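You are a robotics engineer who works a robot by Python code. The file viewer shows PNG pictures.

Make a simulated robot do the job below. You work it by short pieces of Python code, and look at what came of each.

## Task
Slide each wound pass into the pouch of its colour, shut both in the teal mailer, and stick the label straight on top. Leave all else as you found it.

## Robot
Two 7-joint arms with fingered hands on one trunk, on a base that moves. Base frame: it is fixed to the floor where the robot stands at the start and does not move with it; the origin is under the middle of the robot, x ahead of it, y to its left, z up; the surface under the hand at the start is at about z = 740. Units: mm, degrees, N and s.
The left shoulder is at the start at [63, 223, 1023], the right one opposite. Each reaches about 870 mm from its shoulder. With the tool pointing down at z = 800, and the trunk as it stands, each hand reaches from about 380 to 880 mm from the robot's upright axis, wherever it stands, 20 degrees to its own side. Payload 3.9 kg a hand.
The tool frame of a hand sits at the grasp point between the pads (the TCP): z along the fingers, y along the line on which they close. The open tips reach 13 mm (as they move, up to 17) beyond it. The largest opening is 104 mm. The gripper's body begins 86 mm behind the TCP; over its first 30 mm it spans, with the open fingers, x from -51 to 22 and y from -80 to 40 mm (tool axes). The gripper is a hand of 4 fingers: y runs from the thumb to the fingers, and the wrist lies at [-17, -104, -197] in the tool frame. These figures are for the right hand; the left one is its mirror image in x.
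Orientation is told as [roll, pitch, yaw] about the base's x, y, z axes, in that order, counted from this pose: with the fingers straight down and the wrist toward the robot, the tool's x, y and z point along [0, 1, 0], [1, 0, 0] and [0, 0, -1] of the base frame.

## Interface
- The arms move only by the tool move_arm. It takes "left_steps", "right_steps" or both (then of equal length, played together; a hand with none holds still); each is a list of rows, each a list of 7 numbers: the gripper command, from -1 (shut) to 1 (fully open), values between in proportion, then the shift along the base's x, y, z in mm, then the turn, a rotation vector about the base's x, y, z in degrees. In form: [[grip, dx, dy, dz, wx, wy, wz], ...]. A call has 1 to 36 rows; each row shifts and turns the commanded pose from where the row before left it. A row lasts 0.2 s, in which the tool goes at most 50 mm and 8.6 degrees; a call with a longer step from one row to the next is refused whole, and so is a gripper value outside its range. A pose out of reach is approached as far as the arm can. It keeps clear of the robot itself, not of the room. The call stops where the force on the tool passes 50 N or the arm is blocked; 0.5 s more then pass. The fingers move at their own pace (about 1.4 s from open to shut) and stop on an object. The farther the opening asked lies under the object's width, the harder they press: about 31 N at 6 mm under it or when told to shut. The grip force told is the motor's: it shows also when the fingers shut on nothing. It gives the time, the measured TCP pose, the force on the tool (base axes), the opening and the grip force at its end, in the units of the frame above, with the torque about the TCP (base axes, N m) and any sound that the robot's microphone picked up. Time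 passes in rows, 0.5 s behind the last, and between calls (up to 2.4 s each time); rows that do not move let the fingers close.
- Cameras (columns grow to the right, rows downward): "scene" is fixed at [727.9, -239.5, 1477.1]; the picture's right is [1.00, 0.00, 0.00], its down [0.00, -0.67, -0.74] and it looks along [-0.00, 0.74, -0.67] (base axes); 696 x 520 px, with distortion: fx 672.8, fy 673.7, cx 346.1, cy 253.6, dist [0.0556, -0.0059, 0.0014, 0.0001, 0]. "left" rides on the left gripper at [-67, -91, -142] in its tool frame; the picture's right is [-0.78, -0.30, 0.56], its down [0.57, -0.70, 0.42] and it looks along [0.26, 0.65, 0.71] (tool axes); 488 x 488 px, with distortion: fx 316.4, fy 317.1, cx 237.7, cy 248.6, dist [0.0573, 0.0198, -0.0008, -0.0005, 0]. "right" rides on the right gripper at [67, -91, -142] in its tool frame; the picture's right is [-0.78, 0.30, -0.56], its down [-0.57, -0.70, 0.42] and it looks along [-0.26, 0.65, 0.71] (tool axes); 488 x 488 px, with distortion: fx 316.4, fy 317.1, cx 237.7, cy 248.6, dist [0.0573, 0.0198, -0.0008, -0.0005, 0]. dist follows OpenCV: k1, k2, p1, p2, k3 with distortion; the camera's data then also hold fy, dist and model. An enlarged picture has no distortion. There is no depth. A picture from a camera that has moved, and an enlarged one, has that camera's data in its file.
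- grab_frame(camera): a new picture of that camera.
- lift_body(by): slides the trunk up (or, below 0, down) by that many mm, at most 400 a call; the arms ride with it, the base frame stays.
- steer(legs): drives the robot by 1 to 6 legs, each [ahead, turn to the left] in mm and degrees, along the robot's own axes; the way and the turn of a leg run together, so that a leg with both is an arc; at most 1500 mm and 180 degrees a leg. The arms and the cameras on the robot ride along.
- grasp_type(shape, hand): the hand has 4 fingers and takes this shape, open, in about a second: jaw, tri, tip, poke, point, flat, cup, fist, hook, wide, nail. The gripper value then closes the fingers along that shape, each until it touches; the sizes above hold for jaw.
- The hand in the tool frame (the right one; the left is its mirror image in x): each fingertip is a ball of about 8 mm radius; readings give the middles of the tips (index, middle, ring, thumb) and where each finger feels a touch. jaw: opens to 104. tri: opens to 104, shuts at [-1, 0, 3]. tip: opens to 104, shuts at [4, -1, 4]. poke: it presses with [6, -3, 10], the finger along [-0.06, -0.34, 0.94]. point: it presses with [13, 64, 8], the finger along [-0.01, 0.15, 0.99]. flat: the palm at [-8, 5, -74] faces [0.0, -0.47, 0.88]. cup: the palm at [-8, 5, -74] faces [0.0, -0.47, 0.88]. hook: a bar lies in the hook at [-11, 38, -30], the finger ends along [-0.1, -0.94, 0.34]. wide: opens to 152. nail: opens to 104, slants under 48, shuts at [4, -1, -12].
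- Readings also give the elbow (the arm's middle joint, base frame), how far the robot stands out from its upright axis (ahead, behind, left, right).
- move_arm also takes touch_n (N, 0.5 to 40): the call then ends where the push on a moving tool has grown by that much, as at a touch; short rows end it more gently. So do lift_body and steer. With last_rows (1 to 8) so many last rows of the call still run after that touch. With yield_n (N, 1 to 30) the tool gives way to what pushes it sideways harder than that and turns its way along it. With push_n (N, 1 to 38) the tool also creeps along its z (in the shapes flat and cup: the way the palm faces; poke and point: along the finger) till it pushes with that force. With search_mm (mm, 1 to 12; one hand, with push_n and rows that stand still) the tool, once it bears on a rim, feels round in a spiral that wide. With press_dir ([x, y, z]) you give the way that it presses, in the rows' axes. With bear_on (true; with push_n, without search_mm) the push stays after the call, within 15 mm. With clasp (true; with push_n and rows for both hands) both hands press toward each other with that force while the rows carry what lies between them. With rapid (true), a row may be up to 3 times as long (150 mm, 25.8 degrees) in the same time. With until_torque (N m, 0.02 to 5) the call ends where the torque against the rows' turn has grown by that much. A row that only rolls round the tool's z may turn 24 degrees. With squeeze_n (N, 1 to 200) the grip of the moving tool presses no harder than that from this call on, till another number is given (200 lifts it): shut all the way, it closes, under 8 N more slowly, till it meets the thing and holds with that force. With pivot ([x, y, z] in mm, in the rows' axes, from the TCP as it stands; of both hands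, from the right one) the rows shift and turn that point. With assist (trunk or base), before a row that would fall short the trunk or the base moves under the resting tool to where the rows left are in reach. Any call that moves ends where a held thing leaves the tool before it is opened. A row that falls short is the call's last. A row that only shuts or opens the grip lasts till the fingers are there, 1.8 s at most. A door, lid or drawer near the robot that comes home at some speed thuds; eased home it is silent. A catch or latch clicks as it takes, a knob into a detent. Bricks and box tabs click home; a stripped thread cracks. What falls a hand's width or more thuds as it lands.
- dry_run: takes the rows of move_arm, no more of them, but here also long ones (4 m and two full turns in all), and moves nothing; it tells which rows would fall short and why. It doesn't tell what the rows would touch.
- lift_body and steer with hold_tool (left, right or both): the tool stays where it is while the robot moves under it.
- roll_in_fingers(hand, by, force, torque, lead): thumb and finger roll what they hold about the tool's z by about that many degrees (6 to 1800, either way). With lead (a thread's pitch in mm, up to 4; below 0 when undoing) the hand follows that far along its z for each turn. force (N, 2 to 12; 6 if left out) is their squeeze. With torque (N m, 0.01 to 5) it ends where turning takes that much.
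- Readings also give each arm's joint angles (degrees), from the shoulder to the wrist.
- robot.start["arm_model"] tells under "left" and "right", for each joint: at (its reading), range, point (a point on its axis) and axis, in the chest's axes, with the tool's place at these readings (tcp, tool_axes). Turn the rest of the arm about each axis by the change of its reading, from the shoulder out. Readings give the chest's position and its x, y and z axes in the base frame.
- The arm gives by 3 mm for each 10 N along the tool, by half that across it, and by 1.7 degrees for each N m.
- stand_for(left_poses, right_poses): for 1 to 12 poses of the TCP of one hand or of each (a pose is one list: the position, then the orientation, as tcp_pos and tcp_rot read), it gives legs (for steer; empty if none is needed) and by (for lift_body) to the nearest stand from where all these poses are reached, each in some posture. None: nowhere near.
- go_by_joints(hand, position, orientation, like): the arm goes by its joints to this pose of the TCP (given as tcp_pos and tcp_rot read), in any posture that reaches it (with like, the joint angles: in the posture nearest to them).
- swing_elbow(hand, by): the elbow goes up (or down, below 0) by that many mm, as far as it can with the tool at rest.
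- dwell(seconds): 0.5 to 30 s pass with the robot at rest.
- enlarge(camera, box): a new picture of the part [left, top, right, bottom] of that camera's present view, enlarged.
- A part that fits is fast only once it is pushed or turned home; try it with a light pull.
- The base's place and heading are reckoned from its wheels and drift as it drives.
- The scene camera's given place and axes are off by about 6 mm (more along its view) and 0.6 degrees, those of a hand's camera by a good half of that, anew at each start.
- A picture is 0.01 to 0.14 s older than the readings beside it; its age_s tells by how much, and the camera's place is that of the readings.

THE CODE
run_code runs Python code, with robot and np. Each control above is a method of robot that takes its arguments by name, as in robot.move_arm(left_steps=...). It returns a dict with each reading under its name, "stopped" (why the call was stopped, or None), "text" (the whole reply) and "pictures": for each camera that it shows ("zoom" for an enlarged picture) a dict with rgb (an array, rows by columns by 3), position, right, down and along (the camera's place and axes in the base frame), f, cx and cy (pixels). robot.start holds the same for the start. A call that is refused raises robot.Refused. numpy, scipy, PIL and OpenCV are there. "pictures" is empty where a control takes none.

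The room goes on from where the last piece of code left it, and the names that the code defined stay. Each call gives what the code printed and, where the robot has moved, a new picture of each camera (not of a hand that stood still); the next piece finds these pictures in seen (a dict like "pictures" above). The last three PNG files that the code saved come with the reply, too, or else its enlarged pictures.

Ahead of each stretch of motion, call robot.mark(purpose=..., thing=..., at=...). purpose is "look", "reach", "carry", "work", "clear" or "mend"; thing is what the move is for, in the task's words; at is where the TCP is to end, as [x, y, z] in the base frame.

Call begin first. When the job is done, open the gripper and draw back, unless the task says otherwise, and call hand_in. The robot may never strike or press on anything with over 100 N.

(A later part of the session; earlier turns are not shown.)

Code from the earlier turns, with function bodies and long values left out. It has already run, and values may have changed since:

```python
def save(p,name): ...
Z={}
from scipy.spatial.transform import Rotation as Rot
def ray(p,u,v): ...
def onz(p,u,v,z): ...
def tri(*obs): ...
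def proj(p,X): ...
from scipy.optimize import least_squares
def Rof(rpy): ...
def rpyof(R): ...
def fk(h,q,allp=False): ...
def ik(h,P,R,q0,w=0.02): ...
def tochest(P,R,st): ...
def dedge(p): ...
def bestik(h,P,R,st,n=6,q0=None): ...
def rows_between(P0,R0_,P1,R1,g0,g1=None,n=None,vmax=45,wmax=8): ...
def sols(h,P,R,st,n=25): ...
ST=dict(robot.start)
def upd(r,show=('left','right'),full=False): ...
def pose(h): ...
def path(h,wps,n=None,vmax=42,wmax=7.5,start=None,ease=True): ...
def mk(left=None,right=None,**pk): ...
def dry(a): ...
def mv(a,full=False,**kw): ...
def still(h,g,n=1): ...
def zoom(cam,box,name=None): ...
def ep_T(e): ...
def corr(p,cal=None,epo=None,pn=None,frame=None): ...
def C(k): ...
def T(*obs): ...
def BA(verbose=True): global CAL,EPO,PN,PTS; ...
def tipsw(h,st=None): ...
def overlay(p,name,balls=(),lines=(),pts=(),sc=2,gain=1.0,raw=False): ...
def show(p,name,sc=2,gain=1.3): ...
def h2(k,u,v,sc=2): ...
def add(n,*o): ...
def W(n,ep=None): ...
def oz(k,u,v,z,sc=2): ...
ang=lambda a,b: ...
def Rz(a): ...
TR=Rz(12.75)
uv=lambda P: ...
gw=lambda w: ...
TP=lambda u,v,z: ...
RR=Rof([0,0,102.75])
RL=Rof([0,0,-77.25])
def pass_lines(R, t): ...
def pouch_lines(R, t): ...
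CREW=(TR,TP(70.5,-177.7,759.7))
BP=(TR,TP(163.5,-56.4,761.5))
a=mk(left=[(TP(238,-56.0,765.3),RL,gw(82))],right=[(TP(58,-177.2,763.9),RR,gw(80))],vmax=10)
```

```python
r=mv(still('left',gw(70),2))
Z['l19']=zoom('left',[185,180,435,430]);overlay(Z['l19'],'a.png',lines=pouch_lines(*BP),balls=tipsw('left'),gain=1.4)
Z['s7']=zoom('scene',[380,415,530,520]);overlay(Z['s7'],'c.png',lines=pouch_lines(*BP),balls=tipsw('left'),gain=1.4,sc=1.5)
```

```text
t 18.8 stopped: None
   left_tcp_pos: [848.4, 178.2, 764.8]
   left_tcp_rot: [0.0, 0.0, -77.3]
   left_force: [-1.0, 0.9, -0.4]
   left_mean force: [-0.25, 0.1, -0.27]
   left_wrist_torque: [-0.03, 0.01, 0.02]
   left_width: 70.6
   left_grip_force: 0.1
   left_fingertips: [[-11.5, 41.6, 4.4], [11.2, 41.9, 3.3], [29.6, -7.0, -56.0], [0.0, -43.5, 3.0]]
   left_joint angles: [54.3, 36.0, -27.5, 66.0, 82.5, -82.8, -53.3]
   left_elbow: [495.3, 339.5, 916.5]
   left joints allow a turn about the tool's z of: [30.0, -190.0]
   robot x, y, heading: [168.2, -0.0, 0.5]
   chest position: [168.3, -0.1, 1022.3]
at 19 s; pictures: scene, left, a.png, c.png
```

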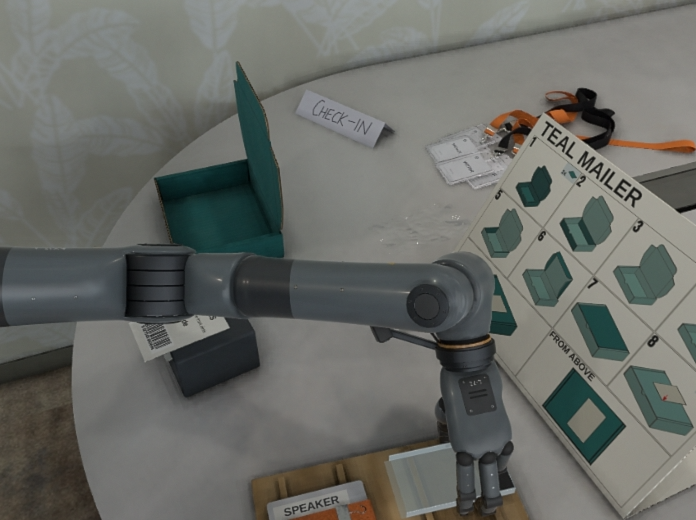

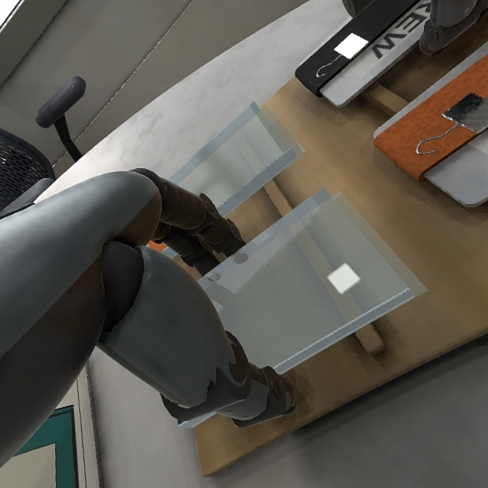

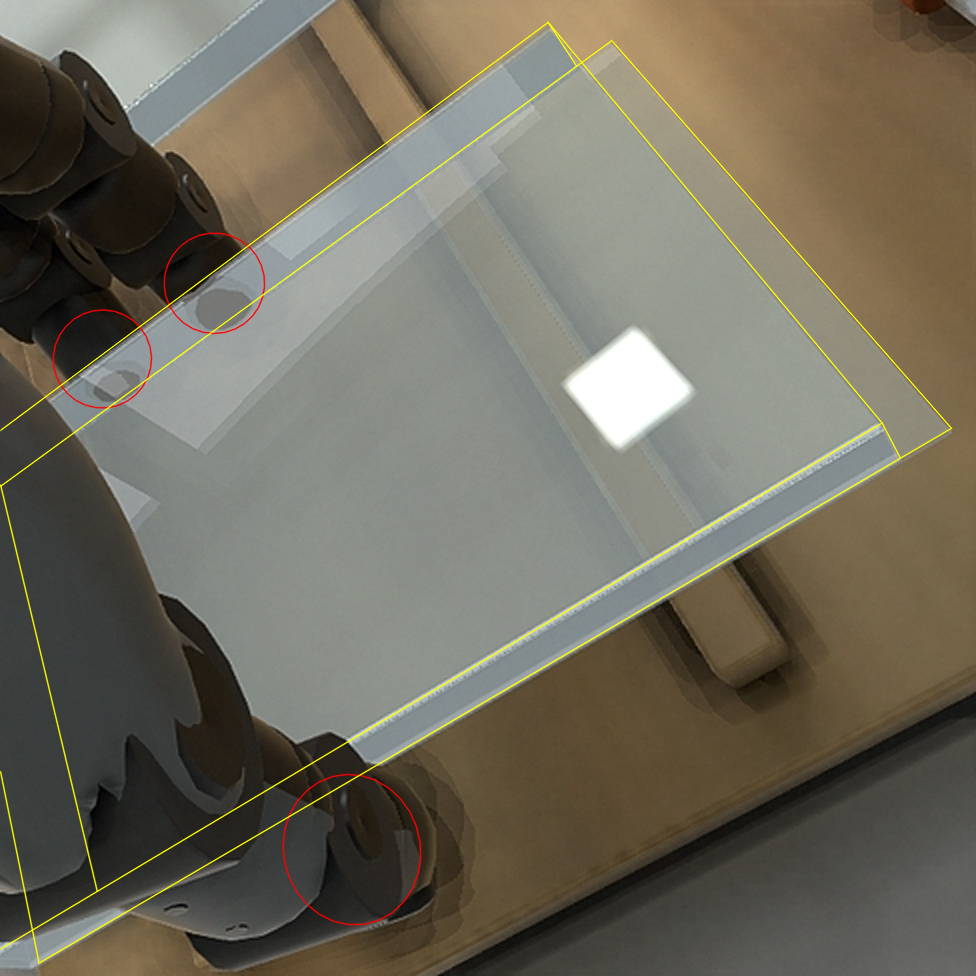

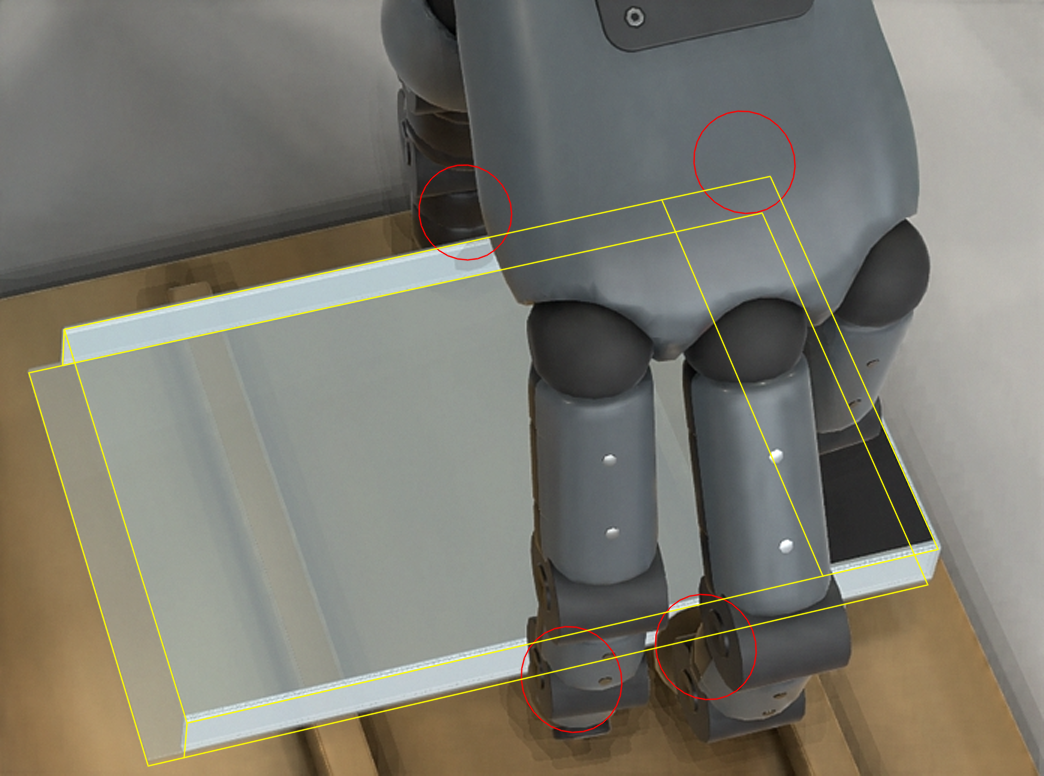

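```python
a_=W('spRL');b_=W('spFL');th=ang(a_,b_);Rs=Rz(th)
cs=(a_+b_)/2-Rs@[(-49.8+35.7)/2,27,0];cs[2]=759.8
SPK=(Rs,cs);print(th,uv(cs))
gS=cs+Rs@[-12.5,0,0]
RLs=Rof([0,0,th-90])
PL=pose('left')[0];PR=pose('right')[0]
a=mk(left=[(PL+[0,0,4],None,gw(84)),(PL+[-4,-1,30],None,None),(TP(150,-66,805),None,None),(gS*[1,1,0]+[0,0,786],RLs,gw(82))],
     right=[(PR+[0,0,4],None,None),(PR+[-3,-1,28],None,None),(TP(-15,-176,800),None,None),(TP(-90,-170,800),None,None)],vmax=26)
a['left_steps']=[[gw(84),0,0,0,0,0,0]]+a['left_steps'];a['right_steps']=[[-1,0,0,0,0,0,0]]+a['right_steps']
for row in a['left_steps'][:3]: row[0]=gw(84)
if dry(a):
    robot.mark(purpose='carry',thing='the CREW pass (left hand reaches for the SPEAKER pass)',at=TP(-90,-170,800).round().tolist())
    r=mv(a,squeeze_n=12)
    Z['l20']=zoom('left',[190,195,440,445]);overlay(Z['l20'],'a.png',lines=pass_lines(*SPK),balls=tipsw('left'),gain=1.4)
    Z['r15']=zoom('right',[125,220,345,440]);show(Z['r15'],'b.png')
```

```text
14.12783000809992 [ 70.5 -74.4 759.8]
DRY [12, 12] every row is in reach
left fingertips at the last pose, as now bent (base frame): [[677.0, 76.0, 782.0], [699.0, 81.0, 783.0], [705.0, 134.0, 842.0], [667.0, 161.0, 783.0]]
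right fingertips at the last pose, as now bent (base frame): [[535.0, 28.0, 798.0], [556.0, 34.0, 797.0], [584.0, -5.0, 865.0], [563.0, -48.0, 799.0]]
t 21.9 stopped: None
   left_tcp_pos: [677.9, 118.6, 785.5]
   left_tcp_rot: [0.2, -0.4, -75.5]
   left_force: [0.1, -0.4, 1.0]
   left_wrist_torque: [-0.01, -0.03, 0.02]
   left_width: 84.2
   left_grip_force: 0.1
   left_fingertips: [[-10.6, 50.1, 3.9], [10.7, 48.6, 3.9], [29.2, -7.5, -54.2], [-0.7, -50.2, 2.7]]
   left_joint angles: [29.0, 48.5, -23.0, 119.6, 78.4, -80.1, -23.2]
   left_elbow: [393.6, 417.3, 868.8]
   right_tcp_pos: [552.0, -7.4, 802.0]
   right_tcp_rot: [0.0, 0.0, 102.6]
   right_force: [-0.5, 0.3, 1.6]
   right_wrist_torque: [0.0, -0.03, -0.03]
   right_width: 62.6
   right_grip_force: 12.0
   right_fingertips: [[9.8, 38.4, 4.4], [-10.7, 38.9, 3.0], [-30.6, -4.7, -64.0], [-0.4, -41.9, 3.2]]
   right_touch: [[10.6, 32.8, 3.9], [-10.7, 32.6, 3.9], -, [-0.9, -36.0, 2.8]]
   right_joint angles: [39.4, 47.7, -38.7, 133.5, 86.4, -79.3, -24.0]
   right_elbow: [433.7, -400.2, 889.5]
   left joints allow a turn about the tool's z of: [170.0, -100.0]
   right joints allow a turn about the tool's z of: [100.0, -180.0]
   robot x, y, heading: [168.2, -0.0, 0.5]
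   chest position: [168.6, -0.3, 1022.1]
at 22 s; pictures: scene, right, left, a.png, b.png
```

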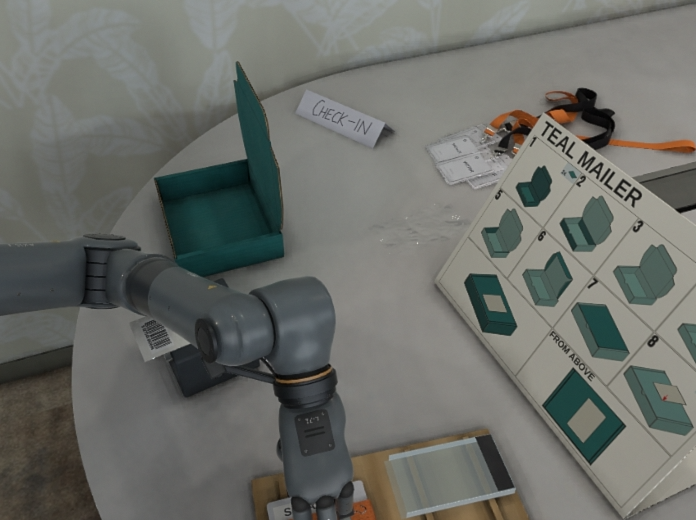

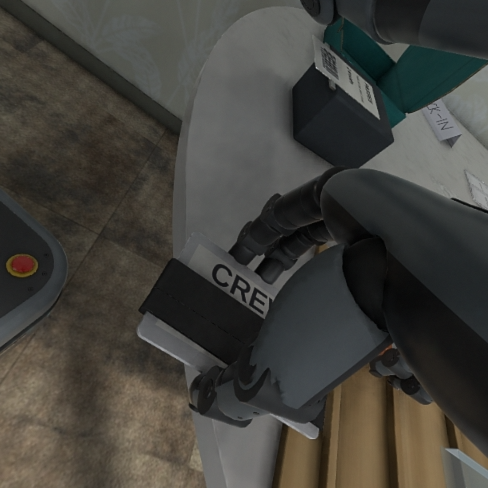

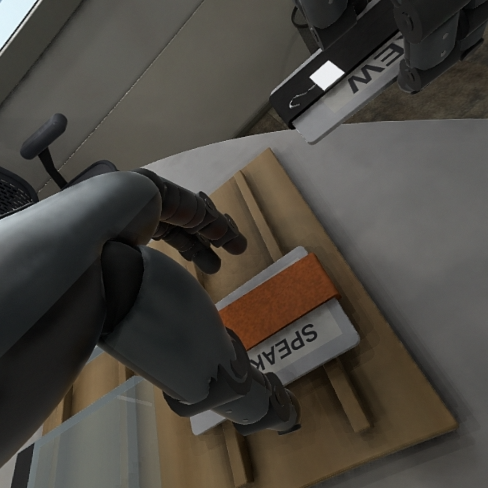

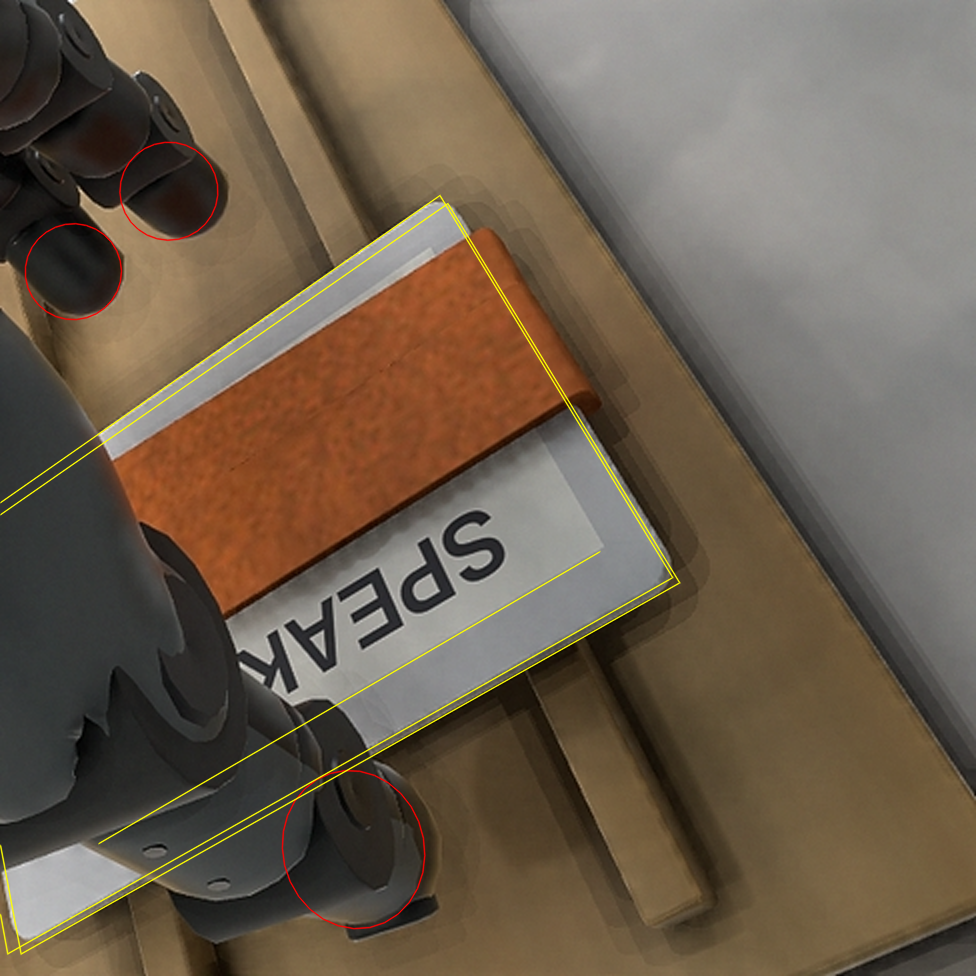

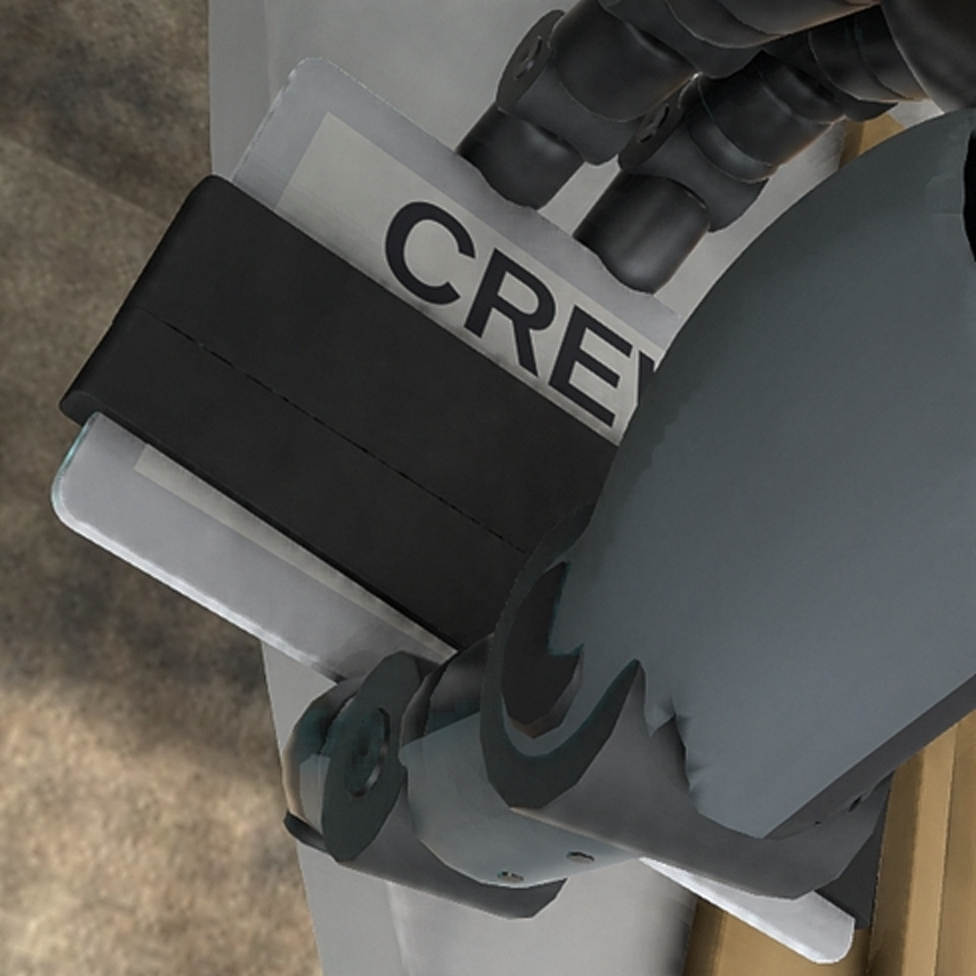

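```python
Z['l21']=zoom('left',[262,0,422,160]);show(Z['l21'],'a.png')
Z['r16']=zoom('right',[280,0,420,140]);overlay(Z['r16'],'b.png',lines=[[W(n) for n in('labA','labB','labC','labD','labA')]],gain=1.4)
print('base corner',[onz(C(dict(seen['right'],cam='right',t=0,ep=1)),66,270,z) for z in(200,300,400)])
def loc(O,P): return O[0].T@(P-O[1])
PM={'RL':loc(CREW,W('crewRL')),'FL':loc(CREW,W('crewFL')),'RR':loc(CREW,oz('r9',135,523,761.4)),**{n:loc(CREW,W(n)) for n in('cclip1','cclip2','cclip3','cclip4')},**{n:loc(SPK,W(n)) for n in('clip1','clip2','clip3','clip4')}}
print(PM)
```

```text
base corner [array([357. , 184.9, 200. ]), array([377.6, 145.5, 300. ]), array([398.2, 106.1, 400. ])]
{'RL': array([-49.8,  27. ,   1.7]), 'FL': array([35.7, 27. ,  1.7]), 'RR': array([-49.5, -27. ,   1.7]), 'cclip1': array([18.3,  8.2,  4.1]), 'cclip2': array([32. ,  8.2,  4. ]), 'cclip3': array([ 18.6, -12.2,   4.4]), 'cclip4': array([ 32. , -12. ,   4.7]), 'clip1': array([18.3,  8.6,  3.7]), 'clip2': array([31.6,  8.3,  4. ]), 'clip3': array([ 18.4, -12.3,   4.1]), 'clip4': array([ 31.5, -12.2,   4.3])}
at 22 s; pictures: a.png, b.png
```

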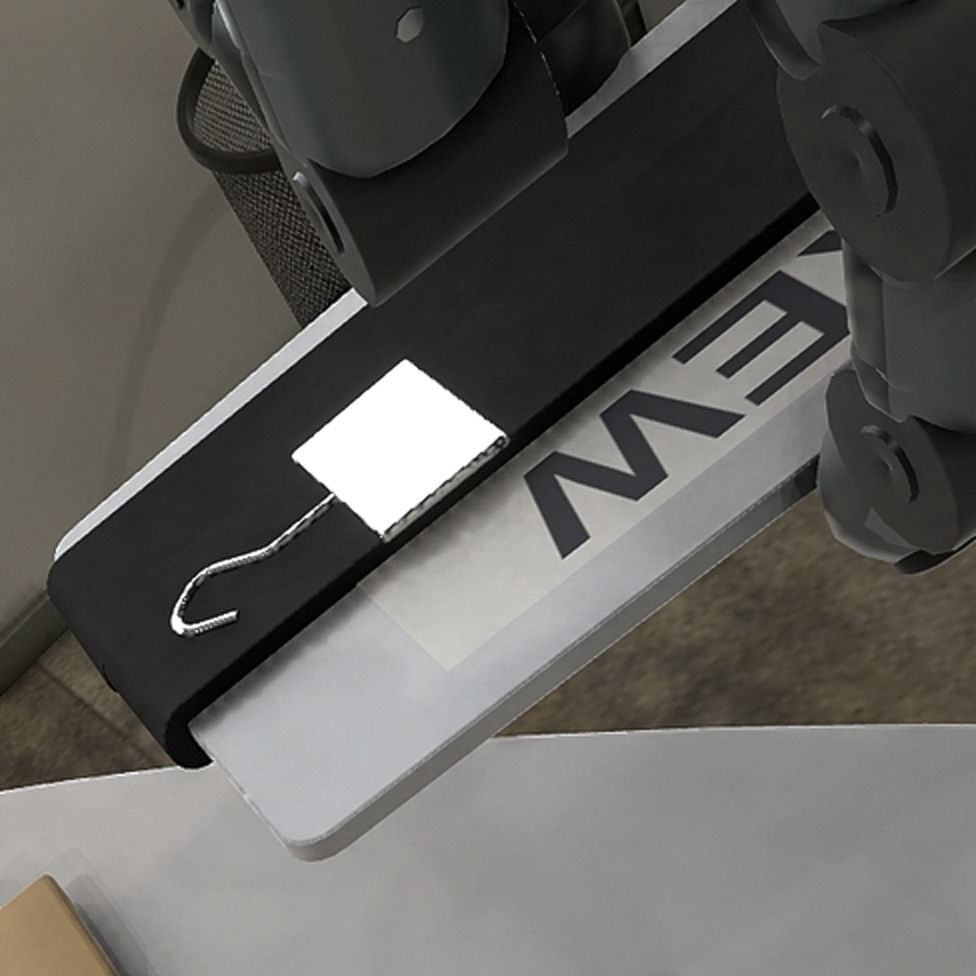

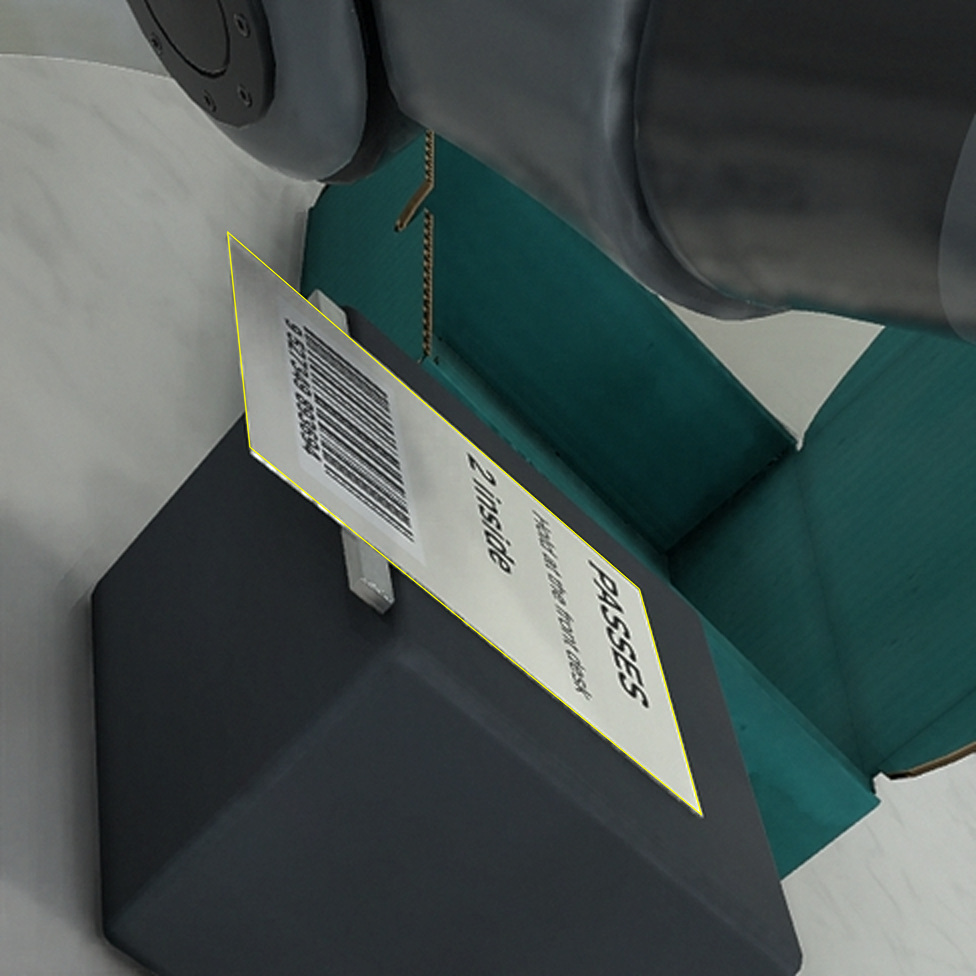

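```python
def fitpose(O,pts=(),lines=(),sc=2,prior=(3,3,3,3,3,3),verbose=True):
    """pts: (img,u,v,Xlocal); lines: (img,u,v,A,B) local line"""
    cams={k:C(k) for k in {p[0] for p in pts}|{l[0] for l in lines}}
    def un(x): return O[0]@Rot.from_rotvec(x[3:],degrees=True).as_matrix(),O[1]+O[0]@x[:3]
    def f(x):
        R,t=un(x);r=[]
        for k,u,v,X in pts: r+=list(proj(cams[k],R@np.array(X,float)+t)[0]-h2(k,u,v,sc)[1:])
        for k,u,v,A,B in lines:
            a,b=proj(cams[k],np.array([A,B],float)@R.T+t);d=(b-a)/np.linalg.norm(b-a);e=np.array(h2(k,u,v,sc)[1:])-a;r.append(d[0]*e[1]-d[1]*e[0])
        return np.r_[r,x/np.array(prior)]
    s=least_squares(f,np.zeros(6),loss='soft_l1',f_scale=1.5)
    if verbose: print('fit',s.x,'res',s.fun[:-6])
    return un(s.x)
def inhand(h,O): P,R=pose(h);return R.T@O[0],R.T@(O[1]-P)
def held(h,H,PR=None): P,R=pose(h) if PR is None else PR;return R@H[0],R@H[1]+P
def hand_for(H,O): R=O[0]@H[0].T;return O[1]-R@H[1],R
def desc(O): return uv(O[1]),Rot.from_matrix(TR.T@O[0]).as_euler('xyz',degrees=True)
P,R=pose('right');O=(TR,P+TR@[12.8,-1.6,-3.1])
O=fitpose(O,pts=[('r15',329,112,PM['RL']),('r15',134,467,PM['RR']),('l21',449,671,PM['FL']),('l21',508,437,[18.3,8.3,4.1]),('l21',386,539,[31.8,8.3,4.1]),('l21',406,359,[18.4,-12.2,4.3]),('l21',292,457,[31.8,-12.2,4.3])],
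  lines=[('r15',760,949-25,[56,-34.15,-1.5],[-56,-34.15,-1.5]),('r15',680,313,[56,34.15,1.5],[-56,34.15,1.5]),('r15',200,606,[56,-34.15,-1.5],[-56,-34.15,-1.5]),('l21',345,848,[56,34.15,-1.5],[-56,34.15,-1.5]),('l21',330,831,[56,34.15,1.5],[-56,34.15,1.5]),('l21',800,470,[56,34.15,1.5],[-56,34.15,1.5]),('l21',90,515,[56,-34.15,1.5],[-56,-34.15,1.5])])
HR=inhand('right',O);print(desc(O),HR[1])
overlay(Z['l21'],'a.png',lines=pass_lines(*O));overlay(Z['r15'],'b.png',lines=pass_lines(*O))
robot.mark(purpose='reach',thing='the SPEAKER pass',at=[round(gS[0]),round(gS[1]),765])
r=upd(robot.swing_elbow(hand='left',by=60),show=['left'])
a=mk(left=[(gS*[1,1,0]+[0,0,764.8]+Rs@[0,-0.8,0],RLs,gw(80))],vmax=10)
a['left_steps']+=[[-1,0,0,0,0,0,0]]
r=mv(a,squeeze_n=12)
print(uv(pose('left')[0]),[uv(x) for x in tipsw('left')])
Z['l22']=zoom('left',[175,180,425,430]);overlay(Z['l22'],'c.png',lines=pass_lines(*SPK),balls=tipsw('left'),gain=1.4)
```

```text
fit [ 0.7  1.  -1.6 -0.  -0.2  0.3] res [-5.6 -2.9 -4.8 -0.3  0.5 -0.2 -0.6  0.5 -1.4 -0.2 -0.8  1.7 -0.3  0.1 -0.2  0.2 -1.2 -1.1  0.1  0.9  0.6]
(array([ -77.8, -171.1,  797.3]), array([-0. , -0.2,  0.3])) [-13.5  -0.5   4.7]
t 22.9 stopped: None
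   left_tcp_pos: [677.3, 118.6, 785.2]
   left_tcp_rot: [0.2, -0.1, -75.6]
   left_force: [0.2, 0.1, 0.5]
   left_wrist_torque: [0.04, 0.0, -0.01]
   left_width: 84.2
   left_grip_force: 0.0
   left_fingertips: [[-10.6, 50.1, 3.9], [10.7, 48.6, 3.9], [29.2, -7.5, -54.2], [-0.7, -50.2, 2.7]]
   left_joint angles: [37.6, 61.9, -35.1, 120.2, 87.6, -67.3, -21.6]
   left_elbow: [400.7, 454.8, 931.5]
   robot x, y, heading: [168.2, -0.0, 0.5]
   chest position: [168.6, -0.4, 1021.7]
t 25.4 stopped: None
   left_tcp_pos: [677.5, 119.8, 765.4]
   left_tcp_rot: [-0.3, 0.0, -76.1]
   left_force: [-0.2, 0.0, -1.3]
   left_wrist_torque: [-0.03, -0.01, -0.02]
   left_width: 65.1
   left_grip_force: 11.7
   left_fingertips: [[-10.2, 38.1, 3.5], [11.0, 38.3, 3.8], [30.6, -6.9, -58.4], [0.5, -42.6, 3.4]]
   left_touch: [[-10.0, 33.1, 3.9], [11.7, 33.2, 3.8], -, [-0.8, -35.4, 4.2]]
   left_joint angles: [36.2, 60.9, -36.4, 119.0, 86.5, -66.3, -23.4]
   left_elbow: [400.0, 449.1, 921.4]
   left joints allow a turn about the tool's z of: [170.0, -110.0]
   robot x, y, heading: [168.2, -0.0, 0.5]
   chest position: [168.6, -0.3, 1021.8]
[ 59.1 -74.2 765.4] [array([  49.6, -112.5,  762. ]), array([  70.8, -112.3,  761.5]), array([ 89.8, -66.7, 823.6]), array([ 58.7, -31.6, 762. ])]
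at 25 s; pictures: scene, left, a.png, b.png, c.png
```

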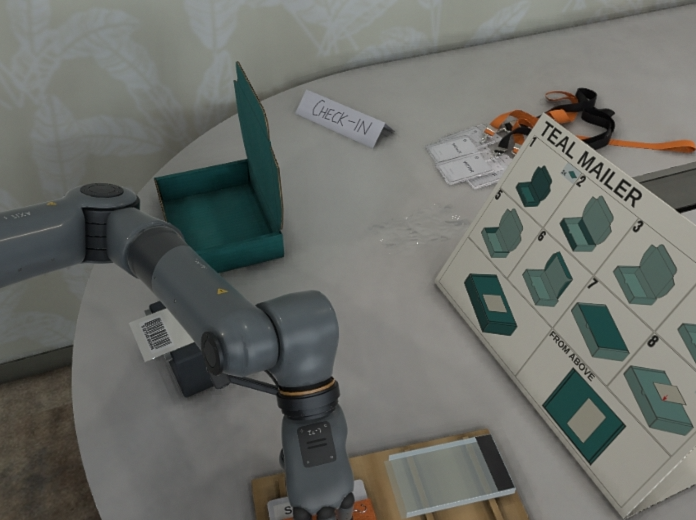

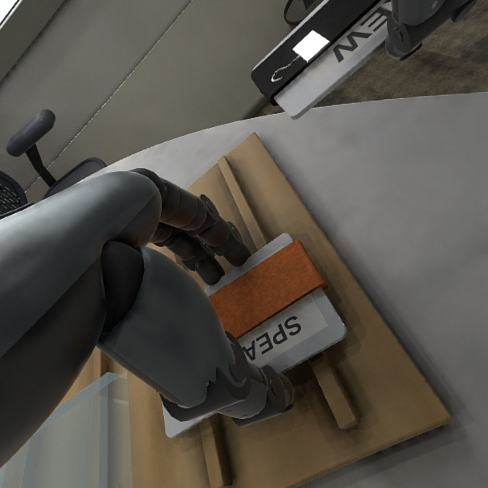

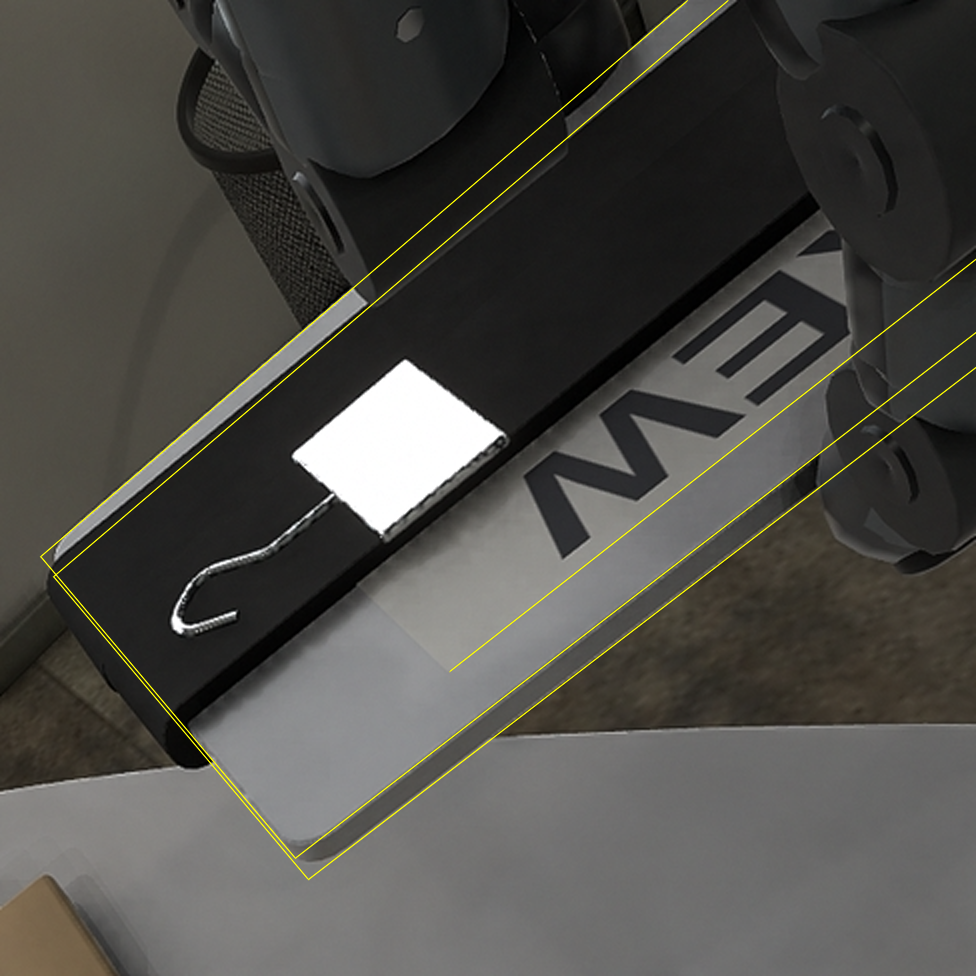

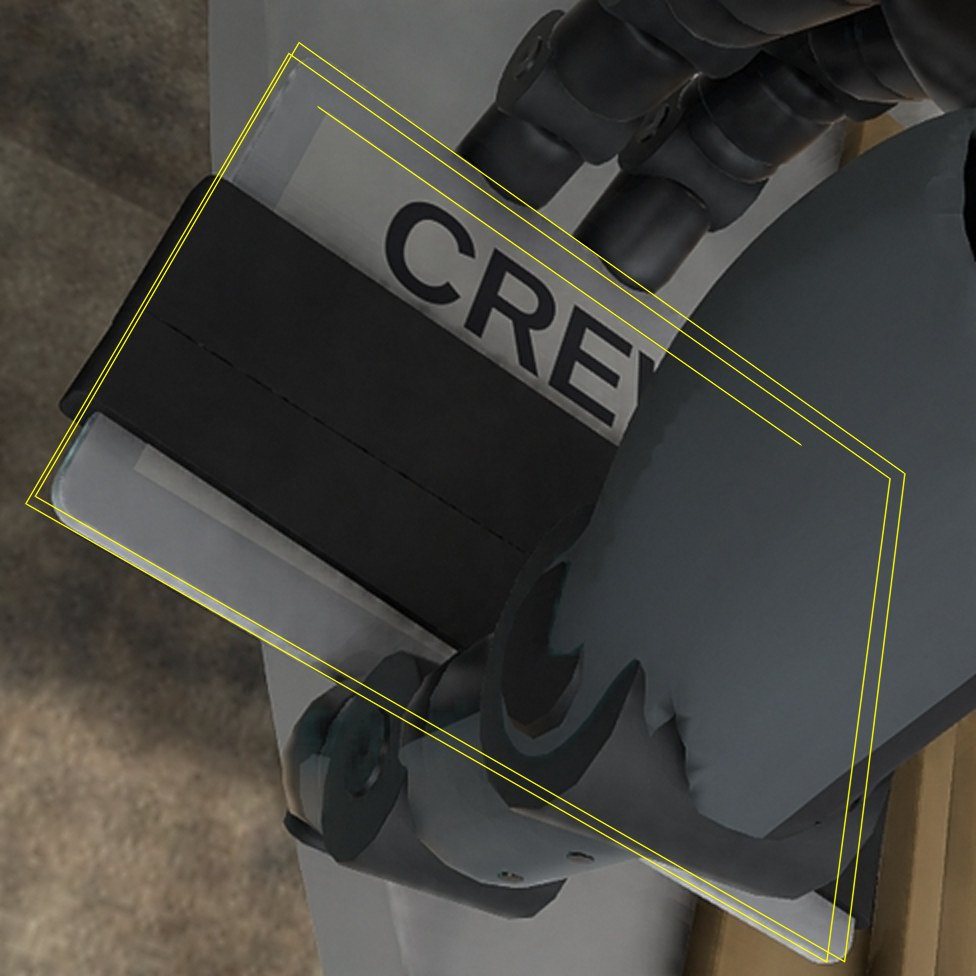

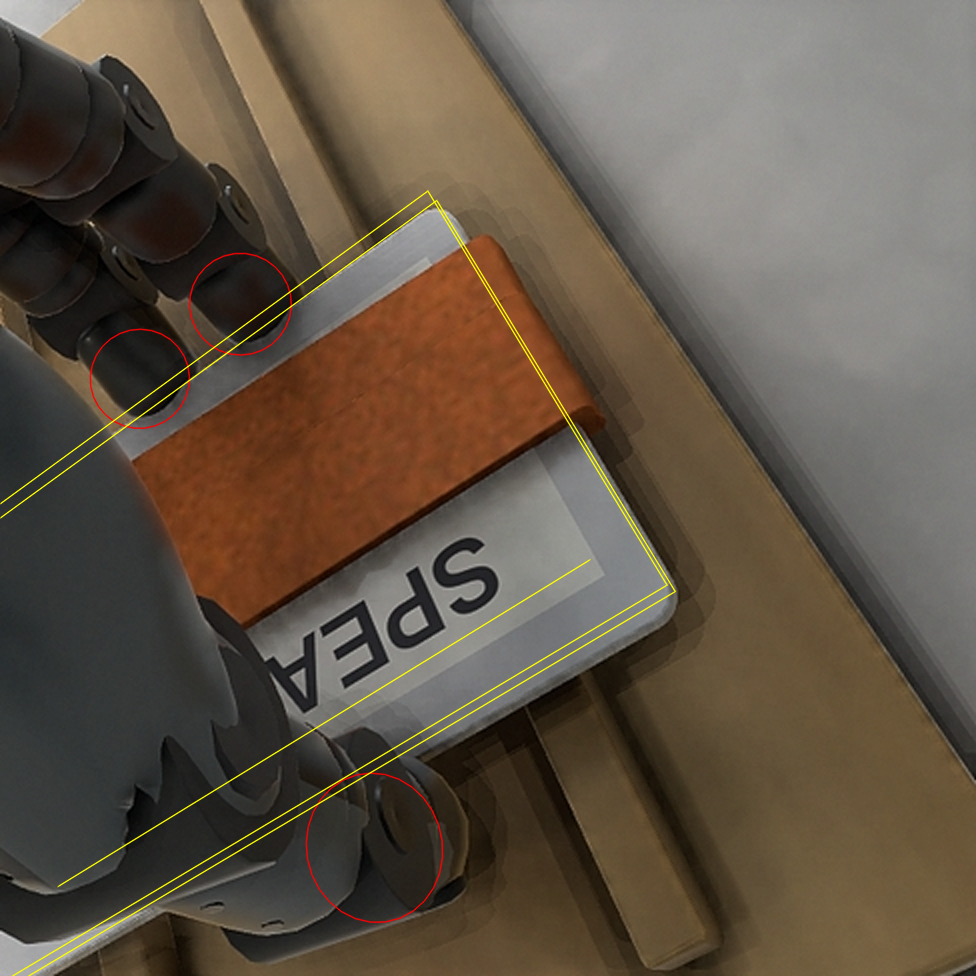

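```python
Z['l23']=zoom('left',[140,380,240,480]);show(Z['l23'],'a.png')
LT=([56,34.15,1.5],[-56,34.15,1.5]);LB=([56,34.15,-1.5],[-56,34.15,-1.5]);RT=([56,-34.15,1.5],[-56,-34.15,1.5]);RB=([56,-34.15,-1.5],[-56,-34.15,-1.5])
O=fitpose(SPK,pts=[('l22',604,575,PM['RL']),('l22',428,257,PM['RR'])],lines=[('l22',660,629,*LB),('l22',435,755,*LB),('l22',420,213,*RT),('l22',305,295,*RT),('l22',120,430,*RT)],prior=(3,3,.05,.05,.05,3))
HL=inhand('left',O);print(desc(O),HL[1]);overlay(Z['l23'],'a.png',lines=pass_lines(*O))
OP=(TR,TP(163.7,-171.6,761.5))
def pass_at(PO,d,pitch=4,dv=0,dz=0,dyaw=0):
    """nose tip d mm inside the mouth of pouch PO; nose centre dz over the pouch's middle plane"""
    R=PO[0]@Rot.from_euler('yz',[pitch,dyaw],degrees=True).as_matrix();return R,PO[1]+PO[0]@[d,dv,dz]-R@[58.7,0,0]
tg=hand_for(HL,pass_at(OP,-9,4,0,2.0));PL=pose('left')[0]
print(uv(tg[0]),rpyof(tg[1]),[uv(tg[0]+tg[1]@np.array(x)) for x in ST['left_fingertips']])
a=mk(left=[(PL+[0,0,14],None,None),((PL+tg[0])/2+[0,0,18],None,None),(tg[0]+[0,0,8],tg[1],None),(tg[0],tg[1],None)],vmax=20)
if dry(a):
    robot.mark(purpose='carry',thing='the SPEAKER pass',at=tg[0].round().tolist())
    r=mv(a)
    O=held('left',HL);print(desc(O))
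    Z['l24']=zoom('left',[90,350,228,488]);overlay(Z['l24'],'b.png',lines=pass_lines(*O)+pouch_lines(*OP),gain=1.4)
    Z['r17']=zoom('right',[378,378,488,488]);overlay(Z['r17'],'c.png',lines=pass_lines(*O)+pouch_lines(*OP),gain=1.4)
```

```text
fit [-1.1  2.  -0.   0.   0.  -0.8] res [ 0.8  0.7 -1.1 -0.7  0.4 -0.5 -0.3 -0.2  1.3]
(array([ 69.4, -72.4, 759.8]), array([0. , 0. , 0.6])) [10.4 -1.6  5.5]
[  86.2 -173.3  773.9] [ -4.3   0.  -76.7] [array([  76.2, -211.5,  771.2]), array([  97.3, -211.5,  769.3]), array([ 121.1, -166.1,  829.9]), array([  86.1, -130.7,  770.5])]
DRY [9] every row is in reach
left fingertips at the last pose, as now bent (base frame): [[724.0, -11.0, 771.0], [745.0, -6.0, 769.0], [757.0, 43.0, 830.0], [715.0, 69.0, 771.0]]
t 27.5 stopped: stopped in row 9 (left hand): the held thing left the tool; the commanded pose is now the measured one
   left_tcp_pos: [720.8, 35.3, 785.4]
   left_tcp_rot: [-3.1, 0.0, -76.3]
   left_force: [-0.1, 1.0, 0.2]
   left_wrist_torque: [-0.01, -0.02, 0.0]
   left_width: 28.4
   left_grip_force: 0.1
   left_fingertips: [[-9.0, 22.4, 3.3], [11.0, 22.4, 3.9], [29.7, -6.7, -53.8], [0.3, -22.3, 3.3]]
   left_joint angles: [50.2, 45.5, -43.5, 105.3, 83.4, -70.4, -17.8]
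   left_elbow: [471.2, 381.1, 917.9]
   left joints allow a turn about the tool's z of: [160.0, -90.0]
   robot x, y, heading: [168.2, -0.0, 0.5]
   chest position: [168.1, 0.1, 1021.8]
   stopped in row 9 (left hand): the held thing left the tool; the commanded pose is now the measured one
(array([  92.7, -164.4,  779.3]), array([-0. ,  2.8,  0.4]))
at 28 s; pictures: scene, left, a.png, b.png, c.png
```

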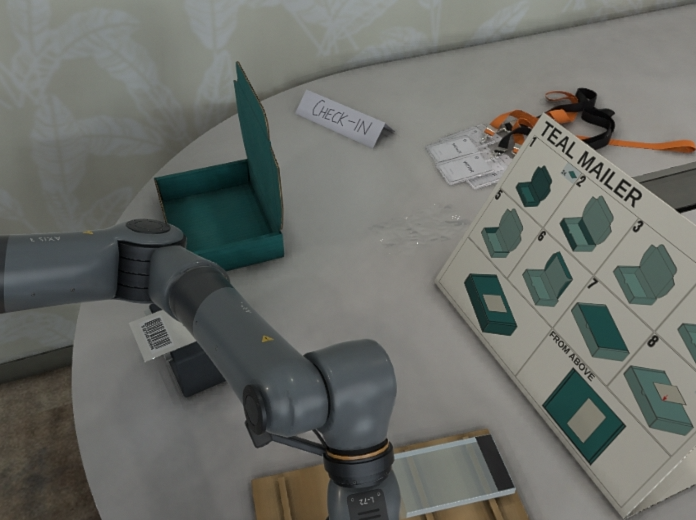

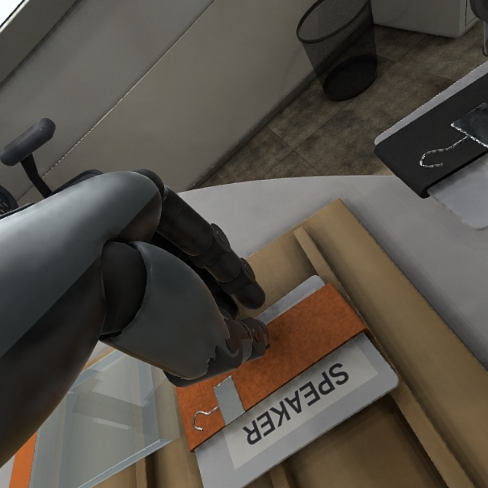

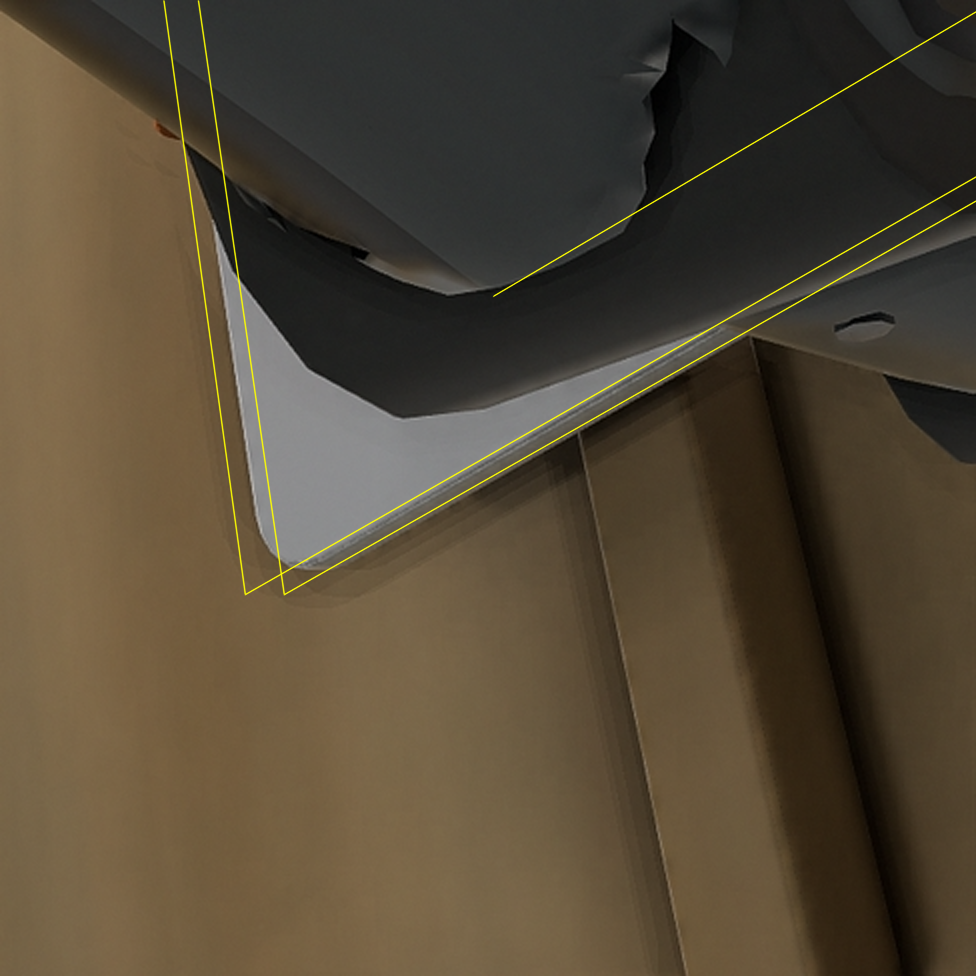

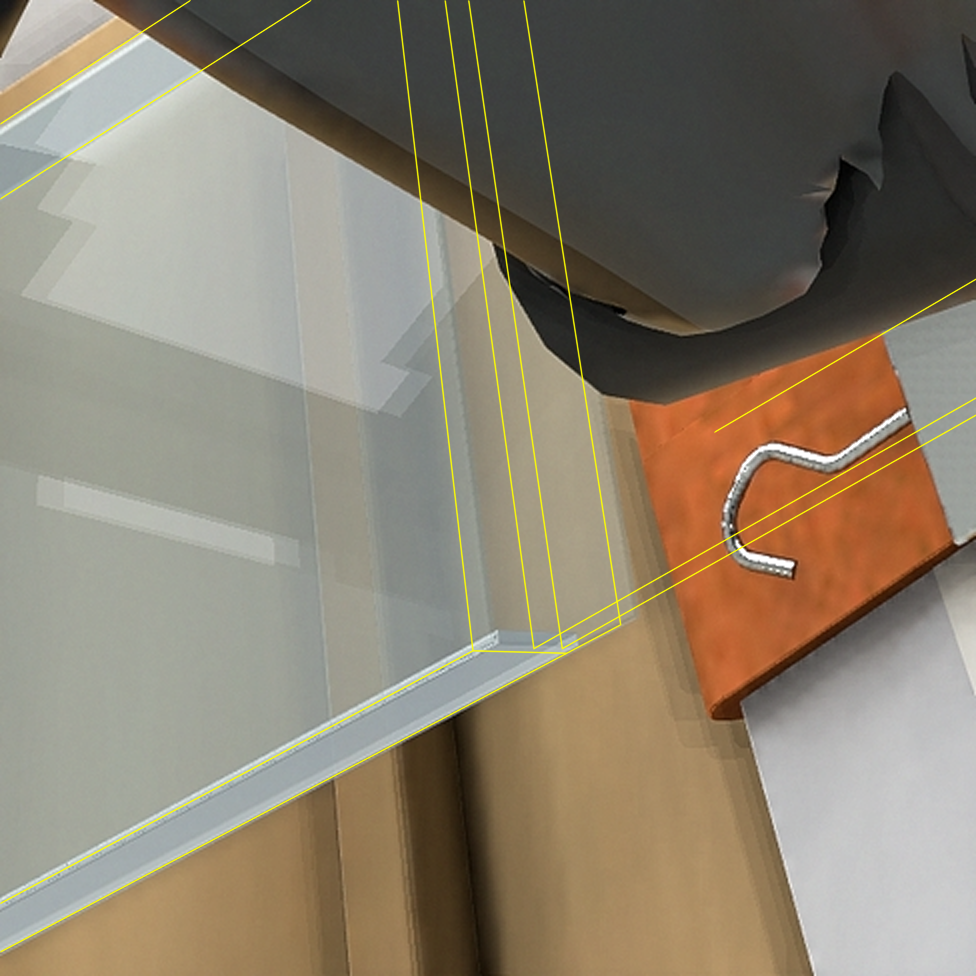

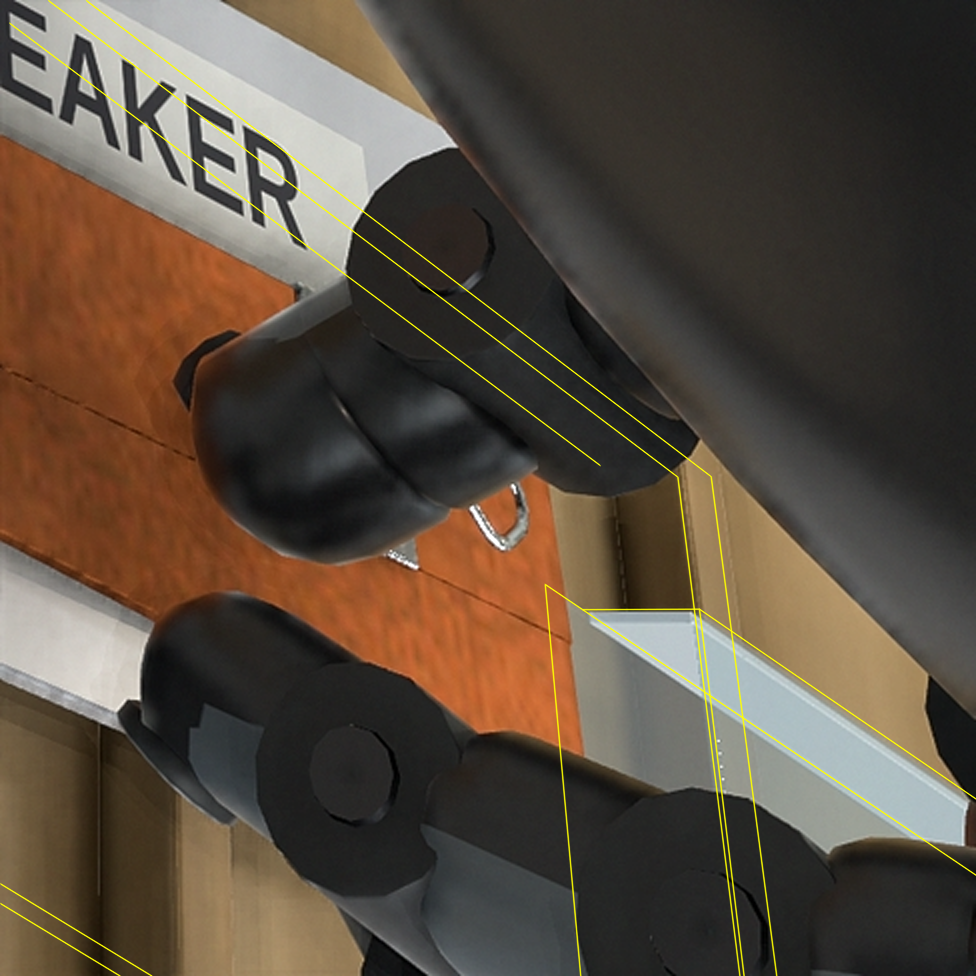

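```python
Z['l25']=zoom('left',[170,258,400,488]);show(Z['l25'],'a.png')
Z['r18']=zoom('right',[125,220,345,440]);show(Z['r18'],'b.png')
print(ST['right_width'],ST['right_touch'])
```

```text
64.2 [[10.4, 32.4, 3.7], [-10.9, 33.3, 4.7], None, [-0.7, -36.3, 2.7]]
at 28 s; pictures: a.png, b.png
```

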